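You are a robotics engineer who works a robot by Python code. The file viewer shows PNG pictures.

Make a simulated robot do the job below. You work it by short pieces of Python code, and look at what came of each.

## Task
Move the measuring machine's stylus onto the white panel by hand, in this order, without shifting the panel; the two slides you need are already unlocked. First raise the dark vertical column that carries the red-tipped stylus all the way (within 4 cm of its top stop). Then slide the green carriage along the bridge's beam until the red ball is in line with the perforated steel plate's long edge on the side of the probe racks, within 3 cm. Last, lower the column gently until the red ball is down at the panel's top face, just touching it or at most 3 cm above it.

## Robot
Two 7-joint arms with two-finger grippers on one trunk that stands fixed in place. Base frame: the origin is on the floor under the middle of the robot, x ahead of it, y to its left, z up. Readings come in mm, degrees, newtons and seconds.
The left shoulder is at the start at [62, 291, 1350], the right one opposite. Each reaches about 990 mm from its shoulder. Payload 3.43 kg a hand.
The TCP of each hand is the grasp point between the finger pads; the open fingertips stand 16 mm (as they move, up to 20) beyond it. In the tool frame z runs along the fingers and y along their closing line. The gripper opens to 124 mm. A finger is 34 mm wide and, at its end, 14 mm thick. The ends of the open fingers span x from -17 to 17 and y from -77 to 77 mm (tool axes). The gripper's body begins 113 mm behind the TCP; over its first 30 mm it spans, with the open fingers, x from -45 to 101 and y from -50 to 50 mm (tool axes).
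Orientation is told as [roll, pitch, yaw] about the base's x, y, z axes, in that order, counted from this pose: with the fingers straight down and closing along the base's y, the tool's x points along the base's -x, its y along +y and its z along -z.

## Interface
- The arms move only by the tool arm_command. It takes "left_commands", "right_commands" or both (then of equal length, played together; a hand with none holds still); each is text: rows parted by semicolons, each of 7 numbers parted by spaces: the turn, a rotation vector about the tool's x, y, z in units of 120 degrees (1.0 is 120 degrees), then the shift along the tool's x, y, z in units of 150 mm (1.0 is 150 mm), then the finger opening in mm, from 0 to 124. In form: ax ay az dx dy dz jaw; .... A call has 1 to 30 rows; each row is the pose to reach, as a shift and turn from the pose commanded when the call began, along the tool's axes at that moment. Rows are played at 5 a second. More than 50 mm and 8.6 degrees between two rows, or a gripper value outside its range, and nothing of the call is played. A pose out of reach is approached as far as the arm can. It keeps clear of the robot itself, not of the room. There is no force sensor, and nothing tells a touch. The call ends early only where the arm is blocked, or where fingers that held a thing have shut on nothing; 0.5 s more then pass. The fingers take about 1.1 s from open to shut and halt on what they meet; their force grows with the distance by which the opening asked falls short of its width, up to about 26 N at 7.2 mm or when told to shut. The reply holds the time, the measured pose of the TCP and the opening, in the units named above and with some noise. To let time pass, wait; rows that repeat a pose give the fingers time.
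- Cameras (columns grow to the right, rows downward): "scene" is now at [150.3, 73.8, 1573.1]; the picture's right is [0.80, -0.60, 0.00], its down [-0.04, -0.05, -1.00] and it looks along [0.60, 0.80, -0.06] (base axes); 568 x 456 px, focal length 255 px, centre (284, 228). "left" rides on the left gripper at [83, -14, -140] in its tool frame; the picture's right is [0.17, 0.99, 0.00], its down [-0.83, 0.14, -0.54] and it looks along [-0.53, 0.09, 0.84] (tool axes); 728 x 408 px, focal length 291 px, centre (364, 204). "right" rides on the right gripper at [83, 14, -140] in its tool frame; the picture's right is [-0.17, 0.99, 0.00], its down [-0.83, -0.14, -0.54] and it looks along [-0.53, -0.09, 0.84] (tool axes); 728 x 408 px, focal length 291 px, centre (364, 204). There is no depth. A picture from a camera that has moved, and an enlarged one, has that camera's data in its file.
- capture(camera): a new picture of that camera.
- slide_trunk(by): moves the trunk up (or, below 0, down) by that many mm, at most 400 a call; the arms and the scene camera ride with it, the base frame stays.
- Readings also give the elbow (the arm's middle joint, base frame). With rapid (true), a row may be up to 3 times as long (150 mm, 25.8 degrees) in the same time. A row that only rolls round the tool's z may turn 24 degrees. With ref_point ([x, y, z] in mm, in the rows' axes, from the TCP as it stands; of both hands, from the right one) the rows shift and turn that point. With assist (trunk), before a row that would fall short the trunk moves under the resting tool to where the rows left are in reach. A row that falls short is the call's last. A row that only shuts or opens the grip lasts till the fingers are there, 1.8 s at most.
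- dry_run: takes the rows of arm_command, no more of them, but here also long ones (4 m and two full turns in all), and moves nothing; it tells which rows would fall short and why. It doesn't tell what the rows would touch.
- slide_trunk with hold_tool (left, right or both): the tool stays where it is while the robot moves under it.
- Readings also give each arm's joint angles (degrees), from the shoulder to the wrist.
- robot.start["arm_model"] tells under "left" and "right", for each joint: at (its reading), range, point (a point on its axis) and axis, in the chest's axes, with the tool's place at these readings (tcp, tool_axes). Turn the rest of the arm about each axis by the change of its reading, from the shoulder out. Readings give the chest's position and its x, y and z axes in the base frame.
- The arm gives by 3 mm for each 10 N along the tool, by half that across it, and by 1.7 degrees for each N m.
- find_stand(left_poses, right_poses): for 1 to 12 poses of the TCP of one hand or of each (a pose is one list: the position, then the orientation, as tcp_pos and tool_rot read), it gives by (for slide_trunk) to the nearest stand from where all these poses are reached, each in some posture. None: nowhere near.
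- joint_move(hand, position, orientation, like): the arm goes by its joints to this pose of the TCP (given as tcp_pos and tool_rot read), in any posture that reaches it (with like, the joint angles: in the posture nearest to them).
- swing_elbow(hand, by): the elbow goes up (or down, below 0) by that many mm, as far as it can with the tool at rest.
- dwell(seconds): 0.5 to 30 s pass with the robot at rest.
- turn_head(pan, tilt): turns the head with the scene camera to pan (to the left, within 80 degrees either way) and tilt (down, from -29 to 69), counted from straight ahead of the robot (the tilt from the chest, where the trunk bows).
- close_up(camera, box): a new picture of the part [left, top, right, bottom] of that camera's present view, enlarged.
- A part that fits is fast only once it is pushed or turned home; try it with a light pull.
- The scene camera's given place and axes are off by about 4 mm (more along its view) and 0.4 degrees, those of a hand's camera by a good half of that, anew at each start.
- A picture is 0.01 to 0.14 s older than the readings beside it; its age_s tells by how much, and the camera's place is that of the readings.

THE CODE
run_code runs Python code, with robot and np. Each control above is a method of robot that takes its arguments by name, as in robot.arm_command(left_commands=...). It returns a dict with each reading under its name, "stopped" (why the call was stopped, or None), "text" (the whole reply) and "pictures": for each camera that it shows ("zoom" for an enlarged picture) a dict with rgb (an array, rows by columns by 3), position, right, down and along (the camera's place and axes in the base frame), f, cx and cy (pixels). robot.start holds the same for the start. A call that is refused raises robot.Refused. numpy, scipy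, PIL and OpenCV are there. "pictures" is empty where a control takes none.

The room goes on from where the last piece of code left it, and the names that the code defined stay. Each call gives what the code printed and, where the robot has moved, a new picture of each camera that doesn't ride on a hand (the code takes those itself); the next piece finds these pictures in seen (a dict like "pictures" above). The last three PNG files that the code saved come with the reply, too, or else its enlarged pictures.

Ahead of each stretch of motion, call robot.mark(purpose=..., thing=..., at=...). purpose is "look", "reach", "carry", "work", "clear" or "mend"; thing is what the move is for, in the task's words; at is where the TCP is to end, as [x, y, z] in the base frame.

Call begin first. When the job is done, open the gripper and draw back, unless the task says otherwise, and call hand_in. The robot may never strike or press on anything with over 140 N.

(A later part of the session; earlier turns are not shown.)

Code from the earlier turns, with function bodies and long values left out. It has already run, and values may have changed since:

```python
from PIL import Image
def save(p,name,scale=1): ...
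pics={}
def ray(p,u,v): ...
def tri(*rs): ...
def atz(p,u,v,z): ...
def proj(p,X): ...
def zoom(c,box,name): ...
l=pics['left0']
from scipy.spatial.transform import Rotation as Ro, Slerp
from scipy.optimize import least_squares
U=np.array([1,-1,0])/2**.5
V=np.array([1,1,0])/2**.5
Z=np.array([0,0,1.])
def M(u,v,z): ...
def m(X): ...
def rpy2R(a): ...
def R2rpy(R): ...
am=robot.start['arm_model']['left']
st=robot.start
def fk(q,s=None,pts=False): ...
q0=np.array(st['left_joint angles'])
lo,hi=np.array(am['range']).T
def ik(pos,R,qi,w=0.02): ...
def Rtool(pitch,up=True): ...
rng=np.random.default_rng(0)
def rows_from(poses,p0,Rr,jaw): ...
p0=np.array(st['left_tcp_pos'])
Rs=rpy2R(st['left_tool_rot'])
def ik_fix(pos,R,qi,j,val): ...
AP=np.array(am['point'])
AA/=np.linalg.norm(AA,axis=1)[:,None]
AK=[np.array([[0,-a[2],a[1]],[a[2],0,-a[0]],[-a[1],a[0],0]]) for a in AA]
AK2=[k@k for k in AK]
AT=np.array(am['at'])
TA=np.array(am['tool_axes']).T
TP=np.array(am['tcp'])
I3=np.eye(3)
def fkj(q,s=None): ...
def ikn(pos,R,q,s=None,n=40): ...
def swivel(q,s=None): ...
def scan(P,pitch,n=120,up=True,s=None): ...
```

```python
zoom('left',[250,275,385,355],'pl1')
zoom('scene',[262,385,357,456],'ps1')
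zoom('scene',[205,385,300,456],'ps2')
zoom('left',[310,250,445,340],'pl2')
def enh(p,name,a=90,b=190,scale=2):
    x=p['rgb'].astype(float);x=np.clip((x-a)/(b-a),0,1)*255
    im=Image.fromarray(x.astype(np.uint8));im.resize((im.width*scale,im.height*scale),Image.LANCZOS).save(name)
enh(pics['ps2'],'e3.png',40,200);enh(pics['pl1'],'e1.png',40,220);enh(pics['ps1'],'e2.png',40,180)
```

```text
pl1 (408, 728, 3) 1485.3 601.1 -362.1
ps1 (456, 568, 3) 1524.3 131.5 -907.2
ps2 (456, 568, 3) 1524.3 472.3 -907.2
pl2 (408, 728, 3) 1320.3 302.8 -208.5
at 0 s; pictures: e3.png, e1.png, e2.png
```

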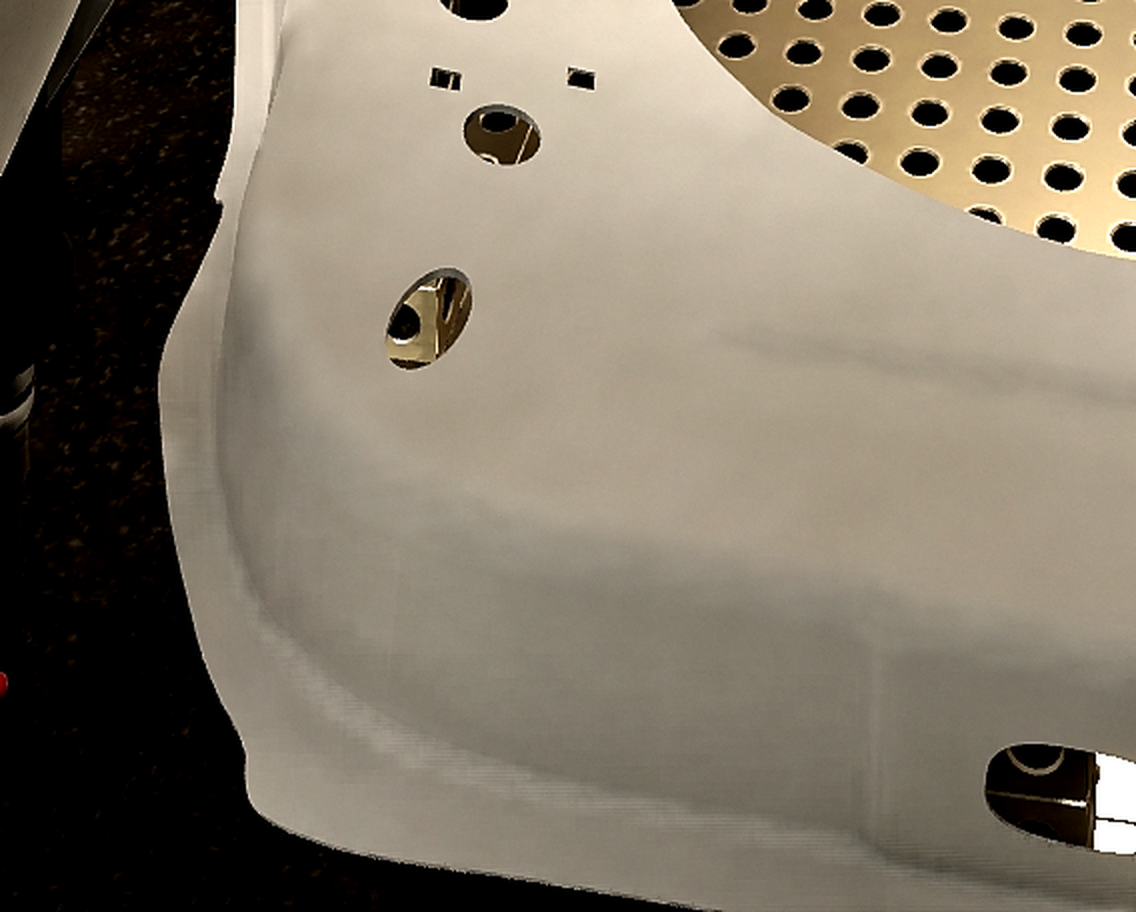

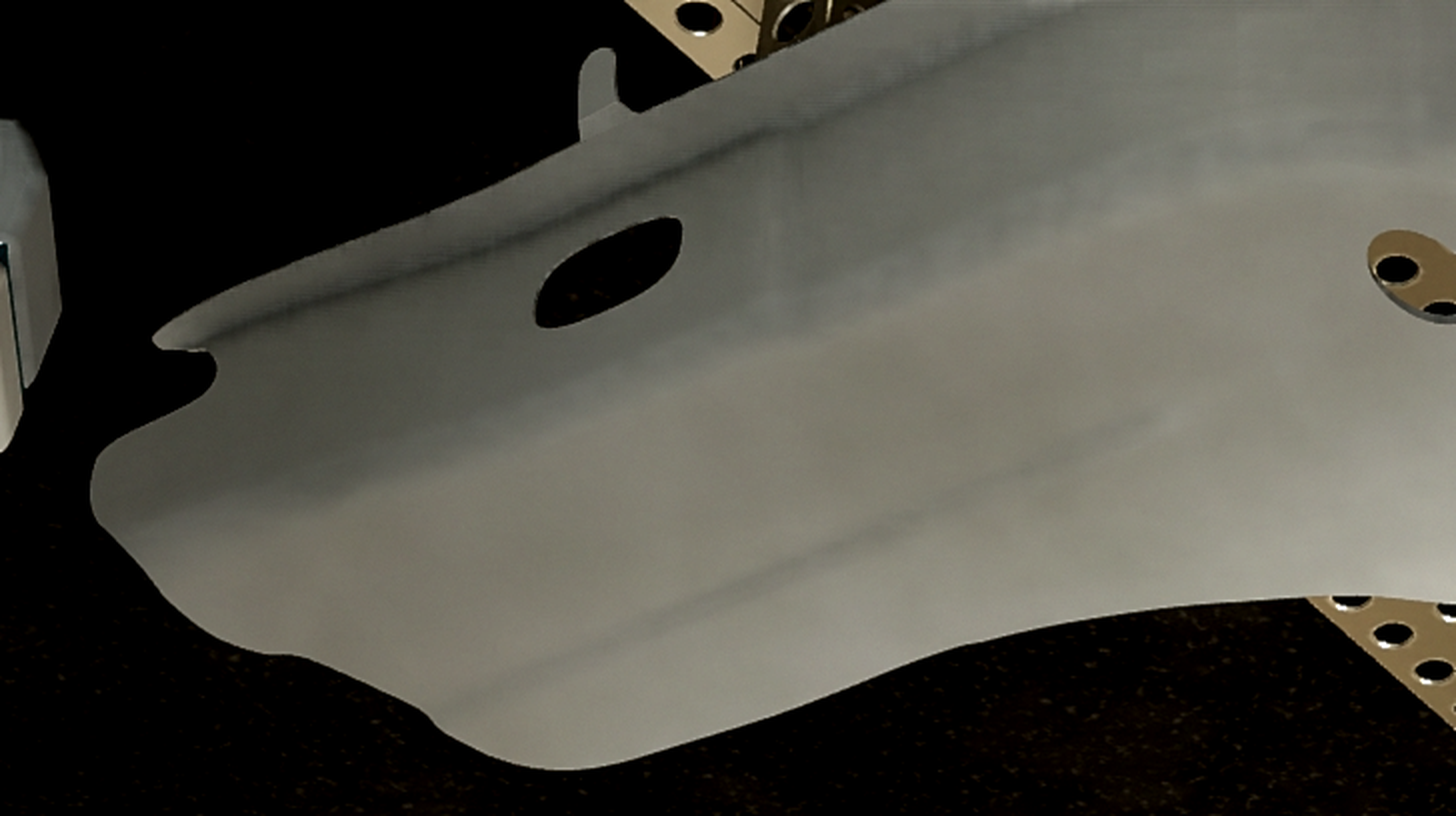

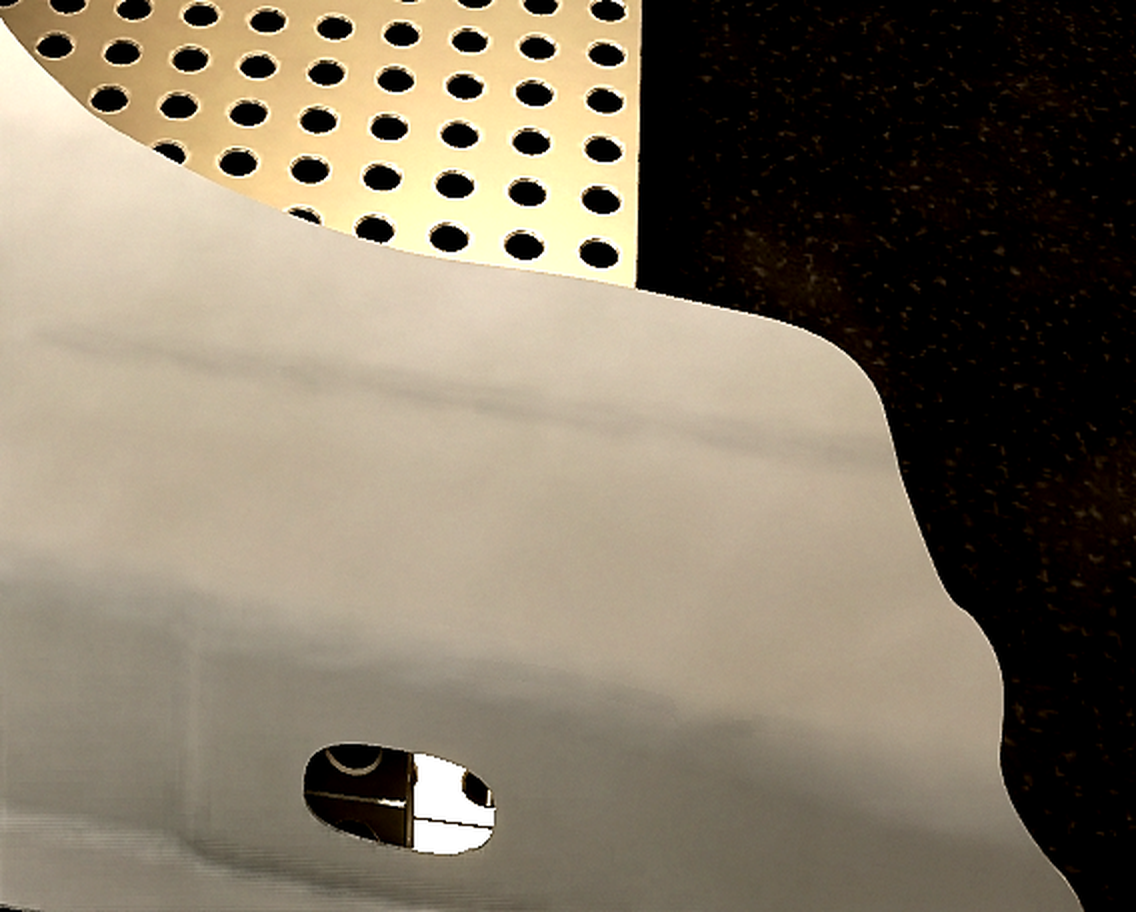

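```python
def T2(a,pa,b,pb,s=2):
    x,e=tri(ray(pics[a],pa[0]/s,pa[1]/s),ray(pics[b],pb[0]/s,pb[1]/s));return m(x),round(e[0],1)
print('notch',T2('ps1',(958,606),'pl1',(272,654)))
print('crease end',T2('ps1',(896,455),'pl1',(428,716)))
print('corner',T2('ps1',(845,352),'pl1',(560,769)))
print('crease start',T2('ps1',(45,335),'pl1',(1150,418)))
print('slot',T2('ps1',(400,798),'pl1',(609,272)))
print('ridge',T2('ps1',(190,630),'pl1',(775,300)), T2('ps1',(195,850),'pl1',(765,135)))
print('front-left corner',T2('ps2',(255,812),'z2',(329*2,114*2)))
for uv in [(160,375),(245,750),(255,812),(700,908)]:
    print(uv,[m(atz(pics['ps2'],uv[0]/2,uv[1]/2,z)) for z in (930,950)])
for z in (990,1000):print('target in ps1',2*proj(pics['ps1'],M(38,849,z)),'pl1',2*proj(pics['pl1'],M(38,849,z)))
# outline overlay on horizontal planes
import cv2
def warp(p,z,u0=-250,u1=200,v0=740,v1=1020,sc=2):
    uu,vv=np.meshgrid(np.arange(u0,u1,1/sc),np.arange(v1,v0,-1/sc))
    X=uu[...,None]*U+vv[...,None]*V+z*Z-p['position'];d=X@p['along']
    return cv2.remap(p['rgb'],(p['cx']+p['f']*(X@p['right'])/d-.5).astype(np.float32),(p['cy']+p['f']*(X@p['down'])/d-.5).astype(np.float32),cv2.INTER_LINEAR)
ims=[]
for z in (985,992,1000,1008):
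    a=warp(pics['ps1'],z,-120,190,790,960).mean(2);b=warp(pics['pl1'],z,-120,190,790,960).mean(2)
    im=np.clip(np.dstack([a,b,b])*1.4,0,255).astype(np.uint8).copy();cv2.putText(im,str(z),(10,30),0,1,(255,255,0),2);ims.append(im)
Image.fromarray(np.vstack([np.hstack(ims[:2]),np.hstack(ims[2:])])).save('ov.png')
```

```text
notch (array([ 117.5,  816.3, 1000.9]), 2.1)
crease end (array([ 106.7,  857.5, 1000. ]), 1.8)
corner (array([ 96.7, 892.4, 998.2]), 3.2)
crease start (array([-99.5, 868.4, 998.2]), 1.9)
slot (array([ -3.5, 789.6, 965.6]), 2.2)
ridge (array([-51.3, 796.5, 991.4]), 1.7) (array([-48.6, 787.9, 949.4]), 2.5)
front-left corner (array([-192.1,  789.2,  937.1]), 2.0)
(160, 375) [array([-267.1,  913.9,  930. ]), array([-257.1,  890.4,  950. ])]
(245, 750) [array([-202.7,  808.3,  930. ]), array([-194.7,  788.1,  950. ])]
(255, 812) [array([-194.7,  793.4,  930. ]), array([-186.9,  773.7,  950. ])]
(700, 908) [array([-88.4, 784.9, 930. ]), array([-84. , 765.4, 950. ])]
target in ps1 [601.4 482.4] pl1 [625.  552.1]
target in ps1 [601.6 442. ] pl1 [617.9 591. ]
at 0 s; pictures: ov.png
```

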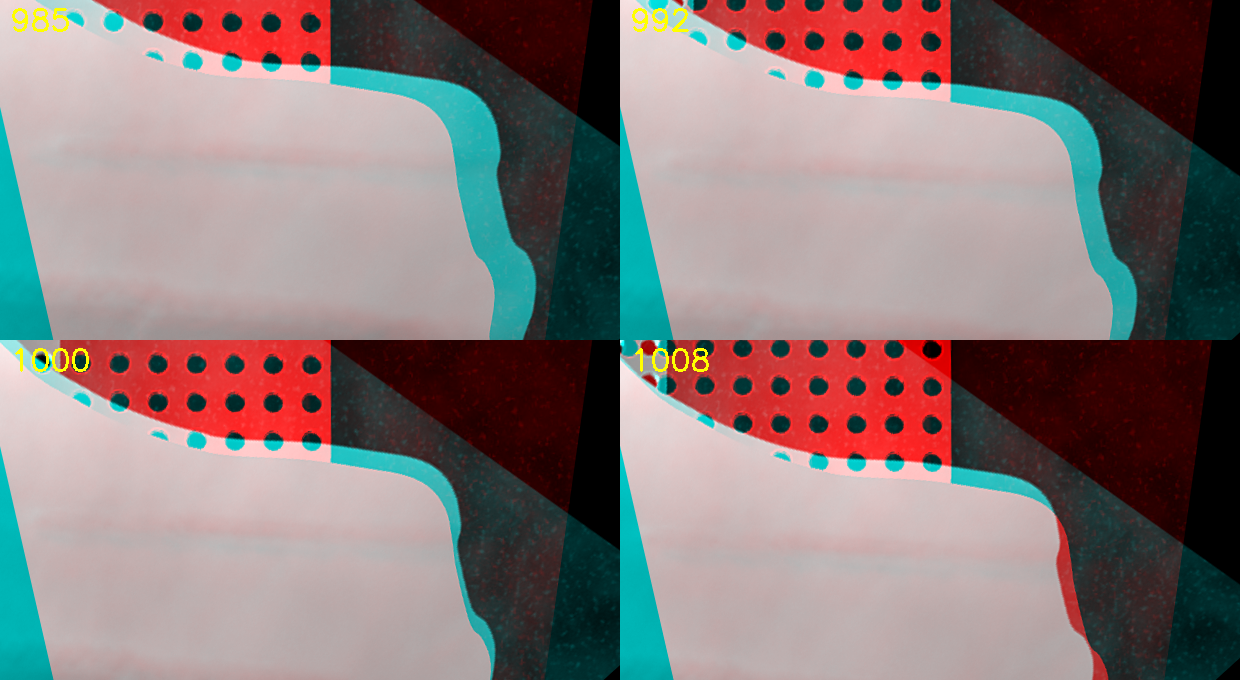

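```python
mid=(lo+hi)/2;half=(hi-lo)/2
def track(q,pts,R,s=None,k=0.0):
    Q=[q.copy()];ok=True
    for a,b in zip(pts[:-1],pts[1:]):
        a=np.array(a,float);b=np.array(b,float);n=int(np.linalg.norm(b-a)/10)+1
        for t in np.linspace(0,1,n+1)[1:]:
            if k:
                J=fkj(q,s)[3];N=np.linalg.svd(J)[2][-1];g=((q-mid)/half)**5/half*100
                q=q-N*np.clip(k*(N@g),-2,2)
            q,o=ikn(M(*(a+(b-a)*t)),R,q,s);ok&=o;Q.append(q.copy())
    return np.array(Q),ok
for up in (False,True):
 for pitch in (10,0,-10,-20,-30):
  for T in (250,400):
    R=Rtool(pitch,up)
    q,o=ikn(M(-284,849,1115),R,[20,8,60,116,-20,-23.6,-160 if up else 20])
    pts=[(-284,849,1115),(-284,849,1115+T),(38,849,1115+T),(38,849,1227)]
    Q,ok=track(q,pts,R,k=10)
    mar=np.minimum(Q-lo,hi-Q).min(0);sm=min(np.linalg.svd(fkj(x)[3])[1][-1] for x in Q)
    print(up,pitch,T,ok,'margin',mar,'smin %.2f'%sm,'maxstep %.1f'%np.abs(np.diff(Q,axis=0)).max(),'end',Q[-1],m(fkj(Q[-1])[2][3]))
```

```text
False 10 250 False margin [0.  8.1 3.9 0.  0.  0.  0. ] smin 0.11 maxstep 98.6 end [-58.9 110.6  58.8 120.9  35.  -93.9  77.4] [-296.   611.8 1356.8]
False 10 400 False margin [0.  8.1 0.  0.  0.  0.  0. ] smin 0.11 maxstep 102.9 end [-58.9 110.6  58.7 120.9  35.  -93.9  77.4] [-296.   611.8 1356.9]
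False 0 250 True margin [32.5 19.  75.8 11.  31.3 16.9 66.1] smin 0.03 maxstep 11.4 end [-33.5 128.   15.6 119.6  33.9 -98.1 105.9] [-218.   615.6 1459.6]
False 0 400 False margin [ 0.   3.  42.4 15.2  0.  17.9  0. ] smin 0.11 maxstep 95.1 end [-43.6 116.1  41.6 120.3  -5.7 -97.1 124.1] [-271.5  616.1 1403.7]
False -10 250 True margin [ 83.1  25.3  81.7  11.7  34.8  58.8 126.3] smin 0.13 maxstep 4.7 end [ 37.    7.6   3.2 115.6  45.4 -24.4 -22.6] [-110.4  375.9  988.4]
False -10 400 False margin [ 0.  20.1 38.6 15.4  0.  10.2  0. ] smin 0.05 maxstep 107.1 end [ -39.8  126.9   27.1  116.9  -10.8 -104.8  143. ] [-212.3  622.5 1436.6]
False -20 250 True margin [ 84.6  24.2  84.8  14.6  46.5  76.7 138.6] smin 0.25 maxstep 2.5 end [ 34.2   6.3   6.2 110.8  37.5  -9.3 -16.2] [-118.2  358.5  981.8]
False -20 400 True margin [ 84.6  26.4  82.3  15.1  19.6  52.4 122.2] smin 0.09 maxstep 6.0 end [ 33.9  15.3  -3.1 110.   48.6 -12.2 -11.8] [-158.9  393.9  991.5]
False -30 250 True margin [ 86.6  24.5  85.2  19.4  52.7  93.1 146.4] smin 0.37 maxstep 1.7 end [ 33.6   5.    9.7 104.4  31.3   6.4 -12.3] [-115.7  350.9  979.9]
False -30 400 True margin [ 86.6  27.4  85.2  17.2  42.5  71.2 138.2] smin 0.21 maxstep 2.7 end [ 33.   12.2   1.5 103.6  41.5   4.   -7.9] [-149.5  378.1  985.7]
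True 10 250 False margin [17.9  0.  46.4 14.3  0.  55.  19.8] smin 0.12 maxstep 51.4 end [-30.4 147.   20.  117.4 -84.  -54.6  56.9] [-105.5  589.9 1523.3]
True 10 400 False margin [ 0.   0.   0.  16.4  0.  60.4 19.8] smin 0.16 maxstep 44.5 end [-30.4 147.   20.  117.4 -84.  -54.6  56.9] [-105.5  589.9 1523.3]
True 0 250 True margin [63.7 30.2 71.7 11.  27.  14.8 10. ] smin 0.03 maxstep 18.1 end [  92.7   66.8  -75.3  118.4  -57.  -100.2  -33.1] [-282.   612.8 1296. ]
True 0 400 False margin [19.1  0.  41.2 15.   0.  57.8 10. ] smin 0.15 maxstep 29.6 end [-46.9 147.   17.4 121.1 -84.  -28.1 112.2] [ -80.   617.  1435.7]
True -10 250 False margin [71.2 27.2 83.9 11.8  0.  52.6  0. ] smin 0.09 maxstep 17.2 end [  49.1   43.   -41.3  111.8   84.   -40.5 -172. ] [-228.3  533.1 1095.8]
True -10 400 False margin [11.   0.  66.3 15.2  0.  42.6  4.7] smin 0.05 maxstep 19.9 end [-55.  147.   21.6 114.7 -84.   -6.9 123.3] [ -71.7  622.8 1391. ]
True -20 250 False margin [73.1 26.6 85.3 14.8  0.  68.5  0. ] smin 0.19 maxstep 10.5 end [  47.3   43.5  -43.9  105.7   84.   -28.  -172. ] [-236.3  527.4 1091.7]
True -20 400 False margin [12.9  0.  74.8 15.3  0.   1.9  0. ] smin 0.06 maxstep 84.0 end [ -40.2  144.     5.9  111.8   14.5 -113.1  -38.2] [-112.8  615.1 1464.3]
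True -30 250 False margin [74.1 28.1 86.9 19.7  0.  83.1  0. ] smin 0.30 maxstep 7.8 end [  45.9   41.9  -43.7   97.8   84.   -15.2 -172. ] [-232.6  518.9 1081.9]
True -30 400 False margin [70.9 28.1 83.4 17.8  0.  61.7  0. ] smin 0.14 maxstep 12.0 end [  45.9   41.9  -43.7   97.8   84.   -15.2 -172. ] [-232.6  518.9 1081.9]
at 0 s; pictures: none, as the robot has not moved
```

```python
def jpath(q1,show=False):
    Ps=[fkj(q0+(q1-q0)*t) for t in np.linspace(0,1,21)]
    X=np.array([p[0] for p in Ps]);a,b=X[0],X[-1];d=b-a
    t=np.clip((X-a)@d/(d@d),0,1);dev=np.linalg.norm(X-a-t[:,None]*d,axis=1).max()
    if show:
        for p in Ps[::2]:print(m(p[0]),'wrist',m(p[2][5]),'elbow',m(p[2][3]))
    return round(dev),round(np.linalg.norm(np.diff(X,axis=0),axis=1).sum()),round((X@V).max()),round(X[:,2].max())
for pitch in (-28,-10,10):
  for P in [(-284,740,1115),(-300,730,1200),(-300,720,1300),(-330,700,1380),(-380,680,1300),(-400,660,1200)]:
    for qi in ([30,0,70,130,-30,-10,10],[0,15,50,130,0,-10,25],[60,0,80,130,-50,-40,10]):
        q1,o=ikn(M(*P),Rtool(pitch,False),qi)
        if o:print(pitch,P,q1,jpath(q1))
```

```text
-28 (-284, 740, 1115) [ 20.3 -11.6  76.8 112.7 -29.8  18.5   5.7] (239, 752, 764, 1448)
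-28 (-284, 740, 1115) [ -0.9  -0.8  48.4 113.4   7.3  20.4  18. ] (245, 777, 761, 1465)
-28 (-284, 740, 1115) [ 38.2 -11.8  99.4 110.9 -56.1  13.1  -2.3] (237, 743, 767, 1433)
-28 (-300, 730, 1200) [ 20.2  -8.8  79.5 124.8 -29.9   6.5  15. ] (220, 674, 736, 1455)
-28 (-300, 730, 1200) [ -3.8   1.9  53.  125.2   6.3   7.7  22.4] (225, 689, 736, 1466)
-28 (-300, 730, 1200) [ 40.3  -8.5 101.3 123.8 -56.9   3.   10. ] (221, 681, 737, 1446)
-28 (-300, 720, 1300) [ 21.1  -1.3  81.  136.8 -31.   -9.8  25.9] (226, 672, 720, 1491)
-28 (-300, 720, 1300) [ -4.8   8.3  58.8 136.9   4.9  -9.4  27.8] (223, 660, 720, 1490)
-28 (-300, 720, 1300) [ 43.4  -1.  100.6 136.6 -60.1 -10.7  24.6] (234, 709, 720, 1495)
-28 (-330, 700, 1380) [ 15.8  11.5  87.6 142.6 -34.7 -20.1  43.7] (242, 706, 700, 1530)
-28 (-330, 700, 1380) [-11.8  16.6  71.2 142.5   1.5 -20.4  42.2] (225, 657, 700, 1514)
-28 (-330, 700, 1380) [ 38.5  13.3 101.5 142.8 -64.  -19.3  44.8] (263, 774, 700, 1547)
-28 (-380, 680, 1300) [ 11.5   1.4  92.9 134.2 -33.6  -1.2  38.7] (200, 582, 680, 1462)
-28 (-380, 680, 1300) [-16.1   5.5  70.1 134.4   3.1  -0.5  41.8] (186, 541, 680, 1454)
-28 (-380, 680, 1300) [ 33.3   6.1 111.  133.7 -62.9  -2.9  36.5] (219, 645, 680, 1474)
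-28 (-400, 660, 1200) [  9.6  -7.4  92.5 123.4 -33.2  16.   29.2] (181, 545, 674, 1416)
-28 (-400, 660, 1200) [-16.1  -2.3  64.7 124.    4.8  17.6  37.2] (178, 539, 673, 1421)
-28 (-400, 660, 1200) [ 29.8  -2.3 114.2 122.1 -62.4  11.7  23.7] (191, 576, 674, 1416)
-10 (-284, 740, 1115) [ 17.5 -11.7  77.2 126.  -31.8  -8.7  14.4] (250, 787, 766, 1458)
-10 (-284, 740, 1115) [ -6.8   0.6  49.7 126.4   3.2  -7.2  21.8] (260, 821, 766, 1477)
-10 (-284, 740, 1115) [ 39.1 -12.1 101.2 124.9 -58.9 -12.3   9.3] (245, 777, 767, 1442)
-10 (-300, 730, 1200) [ 14.9  -4.1  79.8 136.1 -34.9 -20.3  28.4] (248, 764, 740, 1485)
-10 (-300, 730, 1200) [-10.7   6.3  56.5 136.3   0.4 -19.8  30.8] (249, 764, 740, 1489)
-10 (-300, 730, 1200) [ 37.2  -4.1 100.6 135.8 -63.5 -21.5  26.8] (251, 788, 739, 1484)
-10 (-380, 680, 1300) [ -4.   10.1  96.7 142.1 -42.2 -20.1  61.8] (240, 718, 683, 1507)
-10 (-380, 680, 1300) [-31.2  11.1  78.8 142.1  -6.7 -20.5  60.6] (217, 643, 682, 1485)
-10 (-380, 680, 1300) [ 20.6  16.3 111.8 142.4 -74.7 -19.4  62.7] (269, 818, 683, 1535)
-10 (-400, 660, 1200) [  0.1  -4.2  94.1 133.7 -38.7  -4.8  43.8] (205, 632, 680, 1444)
-10 (-400, 660, 1200) [-26.9  -0.1  69.1 134.   -2.9  -3.9  47.1] (199, 606, 680, 1439)
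-10 (-400, 660, 1200) [ 23.1   2.  115.5 133.1 -70.   -7.1  41.4] (218, 692, 679, 1455)
10 (-284, 740, 1115) [ 10.6  -0.7  74.4 135.9 -40.5 -39.2  35.7] (300, 954, 780, 1515)
10 (-284, 740, 1115) [-14.4  12.   53.2 136.1  -6.3 -38.4  39.2] (303, 966, 780, 1522)
10 (-284, 740, 1115) [ 32.9  -3.2  94.3 135.5 -68.3 -40.6  33.4] (298, 962, 778, 1512)
10 (-300, 730, 1200) [ -4.6  17.8  77.9 143.4 -49.5 -45.4  69.4] (324, 1037, 754, 1577)
10 (-300, 730, 1200) [-30.5  25.6  65.7 143.2 -14.1 -46.1  66.4] (310, 984, 754, 1559)
10 (-300, 730, 1200) [ 18.7  15.8  90.1 143.8 -80.1 -44.1  71.4] (339, 1100, 754, 1597)
10 (-400, 660, 1200) [-18.5   8.2  96.  140.7 -50.2 -21.9  72.7] (255, 829, 695, 1506)
10 (-400, 660, 1200) [-45.8   9.8  77.3 140.7 -14.7 -22.   72.4] (239, 757, 693, 1484)
10 (-400, 660, 1200) [  5.5  14.1 111.9 140.8 -81.9 -21.6  72.9] (274, 921, 695, 1533)
at 0 s; pictures: none, as the robot has not moved
```

```python
zoom('left',[130,0,330,110],'y1')
print([m(atz(l,240,25,z)) for z in (0,300,600)])
for P in [(-360,690,1175),(-350,690,1170),(-340,690,1160)]:
    q1,o=ikn(M(*P),Rtool(-28,False),[5,10,60,125,-5,10,25]);print(P,q1,o,jpath(q1))
q1,o=ikn(M(-360,690,1175),Rtool(-28,False),[5,10,60,125,-5,10,25]);jpath(q1,True)
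RG=Rtool(-28,False);print(R2rpy(RG),np.abs(rpy2R(R2rpy(RG))-RG).max())
print(robot.find_stand(left_poses=[list(M(*P))+list(R2rpy(RG)) for P in [(-360,690,1175),(-284,849,1115),(-284,849,1500),(38,849,1500),(38,849,1227)]])['text'])
```

```text
y1 (408, 728, 3) 1060.1 851.8 742.6
[array([ -2.4, 139.8,   0. ]), array([-94.5, 198.4, 300. ]), array([-186.7,  256.9,  600. ])]
(-360, 690, 1175) [ -5.1  -4.4  65.3 121.9  -4.   16.9  27.8] True (199, 615, 704, 1435)
(-350, 690, 1170) [ -4.6  -5.2  64.1 122.1  -3.8  17.1  26.3] True (201, 624, 705, 1437)
(-340, 690, 1160) [ -4.   -6.1  62.7 121.6  -3.5  18.1  24.6] True (204, 638, 707, 1438)
[-387.4  484.6 1274. ] wrist [-387.5  484.9 1519. ] elbow [ -91.3  484.7 1647.7]
[-428.5  474.6 1290.3] wrist [-351.1  523.  1517.6] elbow [ -26.5  533.5 1573.5]
[-459.5  473.5 1323.4] wrist [-314.   560.8 1500.1] elbow [  20.6  564.6 1478.1]
[-474.9  486.2 1365.4] wrist [-279.8  594.8 1466.1] elbow [  46.3  574.  1369.8]
[-472.3  514.5 1405. ] wrist [-252.   621.1 1416.5] elbow [  48.6  560.  1258.3]
[-453.   556.2 1430.7] wrist [-234.4  636.  1354.2] elbow [  27.9  522.8 1153.7]
[-422.3  605.5 1432.4] wrist [-229.9  636.4 1283.9] elbow [ -13.7  464.7 1065.4]
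[-388.3  653.4 1404.4] wrist [-240.5  620.1 1211.9] elbow [ -71.6  390.2 1001.6]
[-360.8  689.6 1346.8] wrist [-266.9  586.5 1145.4] elbow [-140.   305.1  968.2]
[-349.1  704.2 1266.2] wrist [-307.8  536.7 1092.3] elbow [-212.1  216.3  968.2]
[-360.  690. 1175.] wrist [-360.   473.7 1060. ] elbow [-280.7  131.  1001.9]
[-180.  -62. -135.] 3.3306690738754696e-16
by: 0.0
at 0 s; pictures: scene, y1.png
```

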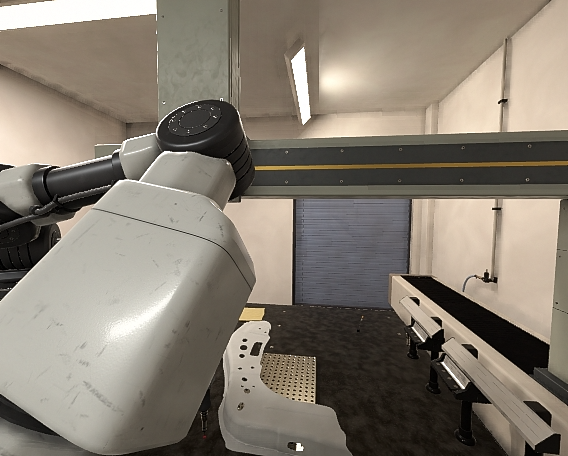

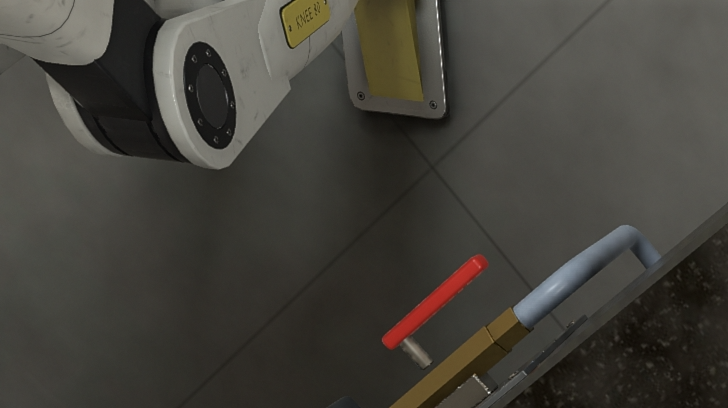

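```python
P1=M(-372,682,1182)
q1,o=ikn(P1,RG,[5,10,60,125,-5,10,25]);print(q1,jpath(q1))
robot.mark(purpose='reach',thing='dark vertical column',at=[float(x) for x in P1])
r=robot.joint_move(hand='left',position=[float(x) for x in P1],orientation=[float(x) for x in R2rpy(RG)],like=[float(x) for x in q1])
print(r['text']);cur=r
print(m(r['left_tcp_pos']))
for c in ['scene','left']:
    p=robot.capture(camera=c)['pictures'][c];pics[c+'1']=p;save(p,c+'1.png',2)
```

```text
[ -6.5  -4.4  67.1 122.5  -4.3  17.   29.9] (193, 593, 696, 1431)
Traceback (most recent call last):
  File "code14", line 5, in <module>
    r=robot.joint_move(hand='left',position=[float(x) for x in P1],orientation=[float(x) for x in R2rpy(RG)],like=[float(x) for x in q1])
Refused: it found no way there; nothing moved
at 0 s; pictures: scene
```

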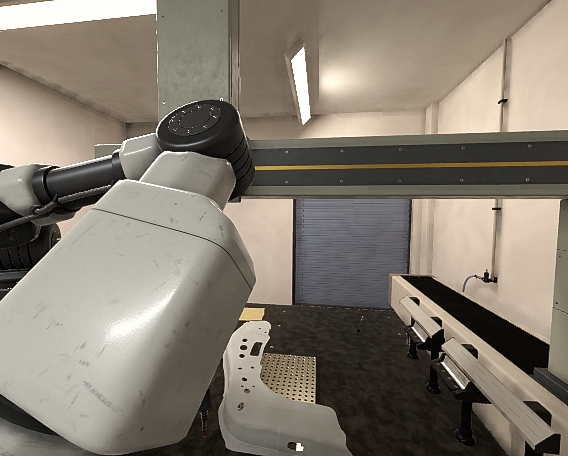

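```python
res=[]
for pitch in (-28,-40):
  for u in (-300,-350,-400,-450):
    for v in (660,700,740):
      for z in (1150,1220,1290):
        for q2 in (8,18):
            q,e=ik_fix(M(u,v,z),Rtool(pitch,False),np.array([-20,q2,50,125,10,10,35.]),1,q2)
            if e<1 and np.all((q>lo+3)&(q<hi-3)):res.append((jpath(q),pitch,(u,v,z),q))
res.sort(key=lambda x:x[0][0])
for x in res:
    if x[0][0]<195:print(x)
```

```text
((143, 425, 660, 1413), -40, (-450, 660, 1290), array([-21.7,   8. ,  65.8, 120.3,  20.3,  21.4,  48.1]))
((143, 425, 660, 1414), -40, (-450, 660, 1290), array([-37.5,  18. ,  50.9, 119.2,  47.6,  18.1,  54.6]))
((152, 452, 660, 1421), -28, (-450, 660, 1290), array([-32.7,   8. ,  67.1, 126.9,  18.4,   8.9,  52.9]))
((152, 453, 660, 1422), -28, (-450, 660, 1290), array([-50.1,  18. ,  52.9, 126.2,  45.2,   6.7,  57.5]))
((159, 459, 660, 1427), -40, (-400, 660, 1290), array([-22.2,   8. ,  58.3, 126.2,  24.9,  17.6,  42.1]))
((159, 478, 668, 1407), -40, (-450, 660, 1220), array([-22.1,   8. ,  56.4, 112.2,  29. ,  30.5,  48. ]))
((161, 483, 700, 1429), -40, (-450, 700, 1290), array([-26.9,  18. ,  57.3, 115.4,  34.1,  18.3,  50.8]))
((162, 467, 660, 1430), -40, (-400, 660, 1290), array([-35.1,  18. ,  46.2, 125.5,  47.5,  15.4,  46. ]))
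((162, 487, 670, 1411), -40, (-450, 660, 1220), array([-33.1,  18. ,  42.6, 110.5,  52.9,  26.2,  55.4]))
((167, 503, 671, 1415), -28, (-450, 660, 1220), array([-32.6,   8. ,  56.4, 119.9,  26.5,  17.5,  49.9]))
((167, 498, 700, 1431), -40, (-450, 700, 1290), array([ -2.1,   8. ,  79.6, 116.2,  -6.3,  20.6,  38.7]))
((169, 490, 660, 1436), -28, (-400, 660, 1290), array([-31.6,   8. ,  61.1, 133.2,  21.4,   4. ,  46.2]))
((169, 506, 667, 1420), -40, (-400, 660, 1220), array([-22.5,   8. ,  49.1, 117.8,  32.9,  27.3,  42.1]))
((171, 497, 660, 1439), -28, (-400, 660, 1290), array([-46.1,  18. ,  49.2, 132.9,  44.4,   2.9,  48.4]))
((171, 516, 672, 1419), -28, (-450, 660, 1220), array([-44.4,  18. ,  43.9, 118.9,  48.6,  14.5,  55.2]))
((171, 512, 700, 1437), -28, (-450, 700, 1290), array([-38.2,  18. ,  60. , 122.6,  30.7,   5.6,  54.6]))
((174, 502, 660, 1442), -40, (-350, 660, 1290), array([-20.7,   8. ,  51.4, 131.3,  27.3,  14.4,  34.5]))
((174, 519, 668, 1425), -40, (-400, 660, 1220), array([-31.6,  18. ,  37.5, 116.7,  53.3,  24. ,  47.2]))
((175, 530, 705, 1420), -40, (-450, 700, 1220), array([-10.3,   8. ,  65.7, 108.6,  11.6,  30.5,  40.8]))
((176, 533, 705, 1423), -40, (-450, 700, 1220), array([-24.9,  18. ,  48.5, 107.1,  41.6,  26.7,  51.8]))
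((177, 519, 700, 1442), -40, (-400, 700, 1290), array([ -8.6,   8. ,  66.8, 122. ,   8.2,  16.8,  37.3]))
((177, 521, 700, 1444), -40, (-400, 700, 1290), array([-25.3,  18. ,  51.8, 121.3,  35.9,  14.7,  43.7]))
((178, 532, 669, 1427), -28, (-400, 660, 1220), array([-31.8,   8. ,  50.2, 125.9,  29.5,  13.6,  43.2]))
((178, 515, 660, 1447), -40, (-350, 660, 1290), array([-31.2,  18. ,  41. , 131. ,  46.8,  13.2,  36.7]))
((178, 564, 687, 1409), -40, (-450, 660, 1150), array([-19. ,   8. ,  50.4, 102. ,  34.2,  39.6,  49.2]))
((179, 544, 740, 1444), -40, (-450, 740, 1290), array([-14.3,  18. ,  64.3, 111.1,  18.1,  19.2,  45. ]))
((180, 535, 700, 1443), -28, (-450, 700, 1290), array([ -8.1,   8. ,  83.5, 123. , -12.4,   6.9,  44.5]))
((180, 544, 666, 1434), -40, (-350, 660, 1220), array([-21.4,   8. ,  42.5, 122.6,  35. ,  24.9,  35. ]))
((182, 548, 670, 1432), -28, (-400, 660, 1220), array([-41.7,  18. ,  39.5, 125.3,  48.9,  11.6,  46.5]))
((183, 554, 706, 1427), -28, (-450, 700, 1220), array([-19.8,   8. ,  65.6, 116.5,  10.1,  16.3,  44.5]))
((184, 534, 660, 1451), -28, (-350, 660, 1290), array([-28.2,   8. ,  55. , 138.8,  23. ,  -0.5,  37.9]))
((184, 578, 691, 1414), -40, (-450, 660, 1150), array([-27.2,  18. ,  36. ,  99.5,  58.3,  33.8,  58.7]))
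((185, 561, 706, 1431), -28, (-450, 700, 1220), array([-35.6,  18. ,  50.2, 115.6,  37.2,  13.6,  52.5]))
((185, 560, 667, 1439), -40, (-350, 660, 1220), array([-28.8,  18. ,  32.2, 121.8,  53.1,  22.4,  38.6]))
((185, 585, 684, 1420), -40, (-400, 660, 1150), array([-19.7,   8. ,  43. , 107.5,  38.4,  36.5,  44. ]))
((185, 554, 704, 1432), -40, (-400, 700, 1220), array([-12.6,   8. ,  56.4, 114. ,  19.8,  26.8,  37.7]))
((186, 589, 690, 1416), -28, (-450, 660, 1150), array([-29.3,   8. ,  49.2, 111. ,  31. ,  26.1,  48.5]))
((188, 570, 668, 1440), -28, (-350, 660, 1220), array([-29.4,   8. ,  44. , 131.1,  31.4,  10.3,  35.3]))
((188, 546, 660, 1455), -28, (-350, 660, 1290), array([-40.3,  18. ,  44.7, 138.7,  43.2,  -0.7,  38.3]))
((188, 553, 700, 1453), -28, (-400, 700, 1290), array([-34.9,  18. ,  55.6, 128.8,  31.4,   0.9,  46.9]))
((188, 550, 660, 1458), -40, (-300, 660, 1290), array([-17.7,   8. ,  44.2, 135.5,  28.7,  12. ,  25.9]))
((188, 564, 704, 1436), -40, (-400, 700, 1220), array([-23.9,  18. ,  42.8, 112.8,  43.5,  23.6,  45. ]))
((190, 556, 700, 1453), -28, (-400, 700, 1290), array([-14.8,   8. ,  71. , 129.2,   2.1,   2. ,  42.3]))
((190, 555, 700, 1456), -40, (-350, 700, 1290), array([ -9.3,   8. ,  58. , 126.8,  14.5,  13.3,  31.9]))
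((191, 575, 740, 1454), -28, (-450, 740, 1290), array([-23.4,  18. ,  67.7, 118.4,  13.2,   5.4,  49.4]))
((191, 602, 688, 1426), -40, (-400, 660, 1150), array([-26.4,  18. ,  30.5, 105.5,  59.1,  31.7,  51. ]))
((191, 583, 742, 1436), -40, (-450, 740, 1220), array([-15.5,  18. ,  54.8, 103.1,  28.5,  27.9,  46.7]))
((192, 611, 687, 1427), -28, (-400, 660, 1150), array([-29. ,   8. ,  42.8, 116.7,  34.3,  22.6,  42.5]))
((192, 607, 693, 1422), -28, (-450, 660, 1150), array([-38.1,  18. ,  36.6, 109.5,  52. ,  22. ,  55.3]))
((192, 588, 666, 1448), -40, (-300, 660, 1220), array([-19. ,   8. ,  35.8, 126.5,  36.2,  23.1,  27.1]))
((193, 588, 669, 1447), -28, (-350, 660, 1220), array([-37.6,  18. ,  34.5, 130.7,  48.7,   9.1,  37.2]))
((193, 567, 660, 1464), -40, (-300, 660, 1290), array([-26.1,  18. ,  35. , 135.3,  45.9,  11.3,  26.9]))
((193, 617, 683, 1433), -40, (-350, 660, 1150), array([-19. ,   8. ,  36.3, 112. ,  40.8,  34.3,  37.5]))
((193, 565, 700, 1460), -40, (-350, 700, 1290), array([-22.2,  18. ,  46. , 126.4,  36.8,  11.8,  35.8]))
((194, 581, 705, 1439), -28, (-400, 700, 1220), array([-20.8,   8. ,  57.7, 122.2,  16.5,  12. ,  40. ]))
((194, 576, 740, 1458), -40, (-400, 740, 1290), array([-14.3,  18. ,  57.3, 116.7,  23.1,  15.1,  40.2]))
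((194, 606, 719, 1420), -40, (-450, 700, 1150), array([-9.8,  8. , 59. , 98.9, 18.2, 40.2, 41.5]))
at 0 s; pictures: none, as the robot has not moved
```

```python
for P,q2 in [((-400,660,1220),8),((-400,660,1220),18),((-400,660,1290),18),((-450,660,1290),18)]:
    P1=M(*P);q1,e=ik_fix(P1,RG,np.array([-20,q2,50,125,10,10,35.]),1,q2)
    robot.mark(purpose='reach',thing='dark vertical column',at=[float(x) for x in P1])
    try:
        r=robot.joint_move(hand='left',position=[float(x) for x in P1],orientation=[float(x) for x in R2rpy(RG)],like=[float(x) for x in q1])
        print(P,q1,r['text']);cur=r;print(m(r['left_tcp_pos']))
        for c in ['scene','left']:
            p=robot.capture(camera=c)['pictures'][c];pics[c+'1']=p;save(p,c+'1.png',2)
        break
    except robot.Refused as e:print(P,q1,'refused',e)
```

```text
(-400, 660, 1220) [-31.8   8.   50.2 125.9  29.5  13.6  43.2] refused it found no way there; nothing moved
(-400, 660, 1220) [-41.7  18.   39.5 125.3  48.9  11.6  46.5] refused it found no way there; nothing moved
(-400, 660, 1290) [-46.1  18.   49.2 132.9  44.4   2.9  48.4] refused it found no way there; nothing moved
(-450, 660, 1290) [-50.1  18.   52.9 126.2  45.2   6.7  57.5] refused it found no way there; nothing moved
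at 0 s; pictures: scene
```

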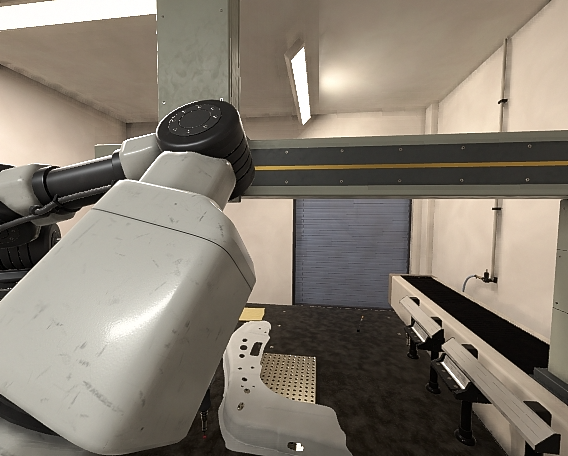

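```python
tail=[(M(-284,849,1115),RG),(M(-284,849,1450),RG),(M(38,849,1450),RG),(M(38,849,1227),RG)]
def dry(poses,p=None,R=None,jaw=124):
    try:return robot.dry_run(left_commands=rows_from(poses,p0 if p is None else p,Rs if R is None else R,jaw))['text']
    except robot.Refused as e:return 'REF '+str(e)
for P,qi in [((-300,730,1200),[20,-8,80,125,-30,6,15]),((-300,730,1200),[-4,2,53,125,6,8,22]),((-300,730,1200),[40,-8,101,124,-57,3,10]),((-400,660,1220),[-31,8,50,126,29,13,43])]:
    q1,o=ikn(M(*P),RG,qi)
    poses=[fkj(q0+(q1-q0)*t)[:2] for t in np.linspace(0,1,21)[1:]]
    print(P,q1,dry(poses+tail))
print('direct',dry([(M(-300,730,1200),RG)]+tail))
print('in place',dry([(p0,RG)]+tail))
# self-motion at the start pose
q=q0.copy()
for sgn in (1,-1):
    q=q0.copy();Np=None
    for k in range(60):
        N=np.linalg.svd(fkj(q)[3])[2][-1]
        if Np is None:N=N*sgn
        elif N@Np<0:N=-N
        Np=N;qn=q+5*N
        if np.any(qn<lo)or np.any(qn>hi):break
        q,o=ikn(p0,Rs,qn)
        if k%4==0:print(sgn,q,m(fkj(q)[2][3]))
```

```text
(-300, 730, 1200) [ 20.3  -8.8  79.6 124.8 -30.    6.4  14.9] left hand would fall short: row 16, 17, 18, 19, 20, 21, 22, 23, 24 (row 16: joint 1 at its end (1 is at the shoulder); short by 25.0 mm and 202.0 degrees; another posture of the arm reaches the last pose; with assist the robot looks for a place from which the rows are in reach)
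(-300, 730, 1200) [ -3.8   1.8  53.1 125.2   6.2   7.7  22.4] left hand would fall short: row 16 (row 16: joint 1 at its end (1 is at the shoulder); short by 25.0 mm and 202.0 degrees; another posture of the arm reaches the last pose; with assist the robot looks for a place from which the rows are in reach)
(-300, 730, 1200) [ 40.2  -8.5 101.2 123.8 -56.8   3.   10. ] left hand would fall short: row 16, 17, 18, 19, 20, 21, 22, 23, 24 (row 16: joint 1 at its end (1 is at the shoulder); short by 25.0 mm and 203.0 degrees; another posture of the arm reaches the last pose; with assist the robot looks for a place from which the rows are in reach)
(-400, 660, 1220) [-31.6   7.8  50.5 126.   29.1  13.6  43.1] left hand would fall short: row 16, 17, 18, 19, 20, 21, 22, 23, 24 (row 16: joint 1, 5 at its end (1 is at the shoulder); short by 13.0 mm and 162.0 degrees; another posture of the arm reaches the last pose; with assist the robot looks for a place from which the rows are in reach)
direct left hand would fall short: row 1, 2, 3, 4, 5 (row 1: joint 1, 5 at its end (1 is at the shoulder); short by 203.0 mm and 92.0 degrees; another posture of the arm reaches the last pose; with assist the robot looks for a place from which the rows are in reach)
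in place left hand would fall short: row 1, 2, 3, 4, 5 (row 1: joint 1, 5 at its end (1 is at the shoulder); short by 2.0 mm and 100.0 degrees; another posture of the arm reaches the last pose; with assist the robot looks for a place from which the rows are in reach)
1 [161.8  15.1  55.2 129.6  65.   44.4  99.8] [ -92.3  497.  1637.8]
1 [153.2  21.9  48.3 129.   80.   42.4 101.2] [-102.1  543.8 1592.4]
-1 [166.2  12.1  58.8 129.9  57.4  45.2  98.9] [ -92.4  471.6 1657.8]
at 0 s; pictures: scene
```

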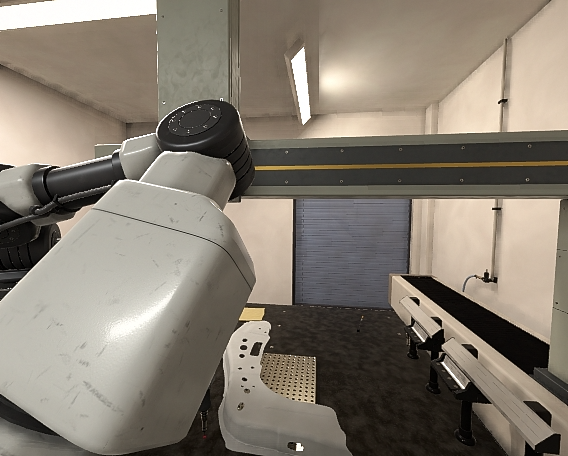

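```python
def rows_from(poses,p0,Rr,jaw):
    out=[];prev=np.zeros(3)
    for i,(p,R) in enumerate(poses):
        rv=np.degrees(Ro.from_matrix(Rr.T@R).as_rotvec());n=np.linalg.norm(rv)
        if n>90:
            alt=rv*(n-360)/n
            if np.linalg.norm(alt-prev)<np.linalg.norm(rv-prev):rv=alt
        prev=rv;d=Rr.T@(np.array(p)-p0)/150
        j=jaw[i] if hasattr(jaw,'__len__') else jaw
        out.append(' '.join('%.5f'%x for x in np.r_[rv/120,d])+' %.1f'%j)
    return '; '.join(out)
q1,o=ikn(M(-300,730,1200),RG,[-4,2,53,125,6,8,22])
poses=[fkj(q0+(q1-q0)*t)[:2] for t in np.linspace(0,1,21)[1:]]
print('jointlike',dry(poses+tail))
def plen(poses,p=p0,R=Rs):
    L=0;A=0
    for a,b in poses:L+=np.linalg.norm(a-p);A+=np.degrees(Ro.from_matrix(R.T@b).magnitude());p,R=a,b
    return round(L),round(A)
print(plen(poses))
for p,R in poses[1::2]:print(m(p),m(R[:,2])*100,np.degrees(Ro.from_matrix(Rs.T@R).as_rotvec()))
```

```text
jointlike left hand would fall short: row 18, 19, 20, 21, 22 (row 18: the arm would meet the robot's body; short by 43.0 mm and 13.0 degrees; another posture of the arm reaches the last pose; with assist the robot looks for a place from which the rows are in reach)
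(688, 246)
[-431.3  473.7 1291.1] [-31.7 -17.9 -93.2] [-4.8 20.8  5.5]
[-464.9  470.9 1327.1] [-59.7 -32.5 -73.4] [-7.5 42.3 12.3]
[-481.9  482.  1374.3] [-80.5 -40.6 -43.3] [-7.8 64.3 20.2]
[-478.7  509.6 1421.5] [-91.4 -39.9  -7.6] [-5.5 86.7 28.7]
[-455.8  552.7 1456.1] [-91.4 -29.5  28. ] [ -0.1 109.3  37.3]
[-417.9  606.2 1466.4] [-81.1 -10.3  57.6] [  8.7 131.8  45.3]
[-373.1  661.2 1444.7] [-62.9  15.1  76.2] [ 21.2 154.1  52.2]
[-331.7  707.2 1388.9] [-40.5  42.9  80.8] [ -34.6 -159.8  -51.7]
[-304.4  733.1 1303.6] [-18.1  68.7  70.4] [ -41.6 -135.4  -40. ]
[-300.  730. 1200.] [-0.  88.3 47. ] [ -46.  -110.9  -27.5]
at 0 s; pictures: scene
```

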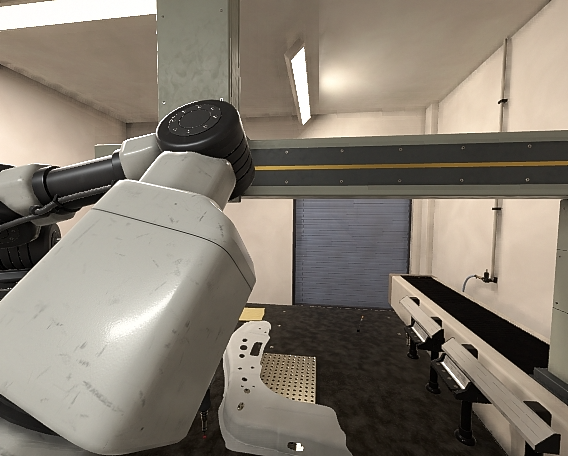

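```python
import time
qg,e=ik_fix(M(-284,849,1115),RG,np.array([10,10,50,110,0,10,25.]),1,10);print(qg)
def optpath(qe,wrot=150,wq=1.0,N=10,mar=12):
    Q=np.array([q0+(qe-q0)*t for t in np.linspace(0,1,N+1)])
    l2=lo+mar;h2=hi-mar;h2[0]=165;l2[1]=8;h2[3]=138
    def f(x):
        QQ=np.vstack([q0,x.reshape(-1,7),qe]);F=[fkj(q) for q in QQ];r=[]
        for i in range(N):
            r+= [F[i+1][0]-F[i][0],wrot*(F[i+1][1]-F[i][1]).ravel()/2**.5,wq*(QQ[i+1]-QQ[i]),[3*max(0,F[i][0]@V-745)]]
        return np.concatenate(r)
    r=least_squares(f,np.clip(Q[1:-1],l2+.1,h2-.1).ravel(),bounds=(np.tile(l2,N-1),np.tile(h2,N-1)),max_nfev=25)
    return np.vstack([q0,r.x.reshape(-1,7),qe])
qe,e=ik_fix(M(-290,750,1125),RG,np.array([10,10,50,110,0,10,25.]),1,10)
paths={}
for wq in (1.5,4):
    t=time.time();Q=optpath(qe,wq=wq);paths[wq]=Q
    poses=[fkj(q)[:2] for q in Q[1:]]
    print(wq,plen(poses),time.time()-t)
    for q in Q:
        p,R,P,J=fkj(q);print('  ',q,m(p),m(R[:,2])*100,m(P[3]))
    t=time.time();print(dry(poses+tail),time.time()-t)
```

```text
[11.5 10.  49.3 98.4  4.3 19.3 16.1]
1.5 (363, 239) 1.334852695465088
   [163.9  13.5  57.1 129.8  61.2  44.7  99.4] [-387.4  484.6 1274. ] [   0.    -0.1 -100. ] [ -91.3  484.7 1647.7]
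   [142.8  12.9  64.2 121.5  65.   48.7 100.4] [-392.   510.7 1272.7] [-23.  -31.1 -92.2] [ -22.4  550.7 1546.9]
   [122.5  11.1  67.9 113.   68.3  52.5  99.6] [-396.3  538.6 1270.6] [-47.8 -53.6 -69.6] [  22.4  580.2 1425.6]
   [103.    9.1  68.2 104.9  70.7  55.6  96.5] [-400.   568.4 1267.5] [-68.3 -63.7 -35.7] [  36.8  576.6 1299.1]
   [84.1  8.  65.4 97.6 72.  57.5 91.3] [-402.8  600.4 1263.1] [-79.8 -60.1   3.5] [  18.2  546.7 1181.3]
   [65.   8.  59.5 92.1 72.  57.4 83.7] [-402.   634.  1255.9] [-80.1 -43.9  40.7] [ -30.9  495.4 1082.3]
   [45.4  8.  49.4 90.8 72.  53.2 74.1] [-386.6  662.8 1238.2] [-71.8 -17.3  67.4] [-100.1  421.6 1009.5]
   [27.8  8.  41.1 93.6 65.6 47.9 61.6] [-366.   688.7 1214.3] [-56.7  13.9  81.2] [-173.5  343.6  975.3]
   [12.8  8.  36.3 99.2 54.2 40.9 48. ] [-342.3  711.4 1186.1] [-38.2  44.3  81.1] [-240.9  273.3  972.4]
   [  0.6   8.3  35.2 106.1  40.1  31.   35.1] [-316.8  731.4 1155.9] [-18.8  70.1  68.8] [-297.   219.   989.1]
   [ -8.7  10.   36.7 112.8  26.1  17.3  25.1] [-290.  750. 1125.] [-0.  88.3 46.9] [-345.2  187.8 1015.3]
left hand would fall short: row 7 (row 7: the arm would meet the robot's body; short by 39.0 mm and 22.0 degrees; another posture of the arm reaches the last pose; with assist the robot looks for a place from which the rows are in reach) 1.1086933612823486
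4 (434, 244) 0.9092061519622803
   [163.9  13.5  57.1 129.8  61.2  44.7  99.4] [-387.4  484.6 1274. ] [   0.    -0.1 -100. ] [ -91.3  484.7 1647.7]
   [143.7  11.6  59.4 125.2  64.4  43.9  92.9] [-400.8  508.4 1284.9] [-27.3 -19.9 -94.1] [ -17.2  542.5 1555.4]
   [123.7   9.7  59.6 120.4  66.7  42.6  86.2] [-412.4  536.5 1293.6] [-54.1 -34.8 -76.5] [  30.3  572.6 1437.6]
   [104.    8.3  58.1 115.6  68.   40.8  79.3] [-421.6  568.4 1299.8] [-76.3 -42.1 -49. ] [  44.4  573.4 1310. ]
   [ 84.6   8.   55.1 111.1  68.1  38.6  72.3] [-428.   603.2 1303. ] [-90.3 -40.1 -15.3] [  23.3  547.8 1189. ]
   [ 65.6   8.   51.1 107.7  66.3  36.1  65.2] [-426.5  640.5 1300.4] [-94.1 -27.7  19.7] [ -24.8  497.7 1087.6]
   [ 47.4   8.   46.8 106.   62.3  33.4  57.9] [-414.2  677.6 1287.8] [-86.8  -5.7  49.4] [ -90.4  430.  1015.8]
   [ 30.3   8.   42.9 106.1  55.8  30.4  50.2] [-391.8  710.1 1262.7] [-70.1  21.9  67.9] [-162.9  355.3  978.2]
   [ 15.1   8.   39.8 107.7  47.1  27.   42.1] [-361.5  733.5 1224.9] [-47.8  49.7  72.4] [-231.8  284.5  971.5]
   [  2.3   8.   37.9 110.4  36.9  22.8  33.6] [-326.6  745.2 1176.9] [-24.1  72.7  64.3] [-289.8  225.4  986. ]
   [ -8.7  10.   36.7 112.8  26.1  17.3  25.1] [-290.  750. 1125.] [-0.  88.3 46.9] [-345.2  187.8 1015.3]
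left hand would fall short: row 7 (row 7: the arm would meet the robot's body; short by 41.0 mm and 22.0 degrees; another posture of the arm reaches the last pose; with assist the robot looks for a place from which the rows are in reach) 1.2446908950805664
at 0 s; pictures: scene
```

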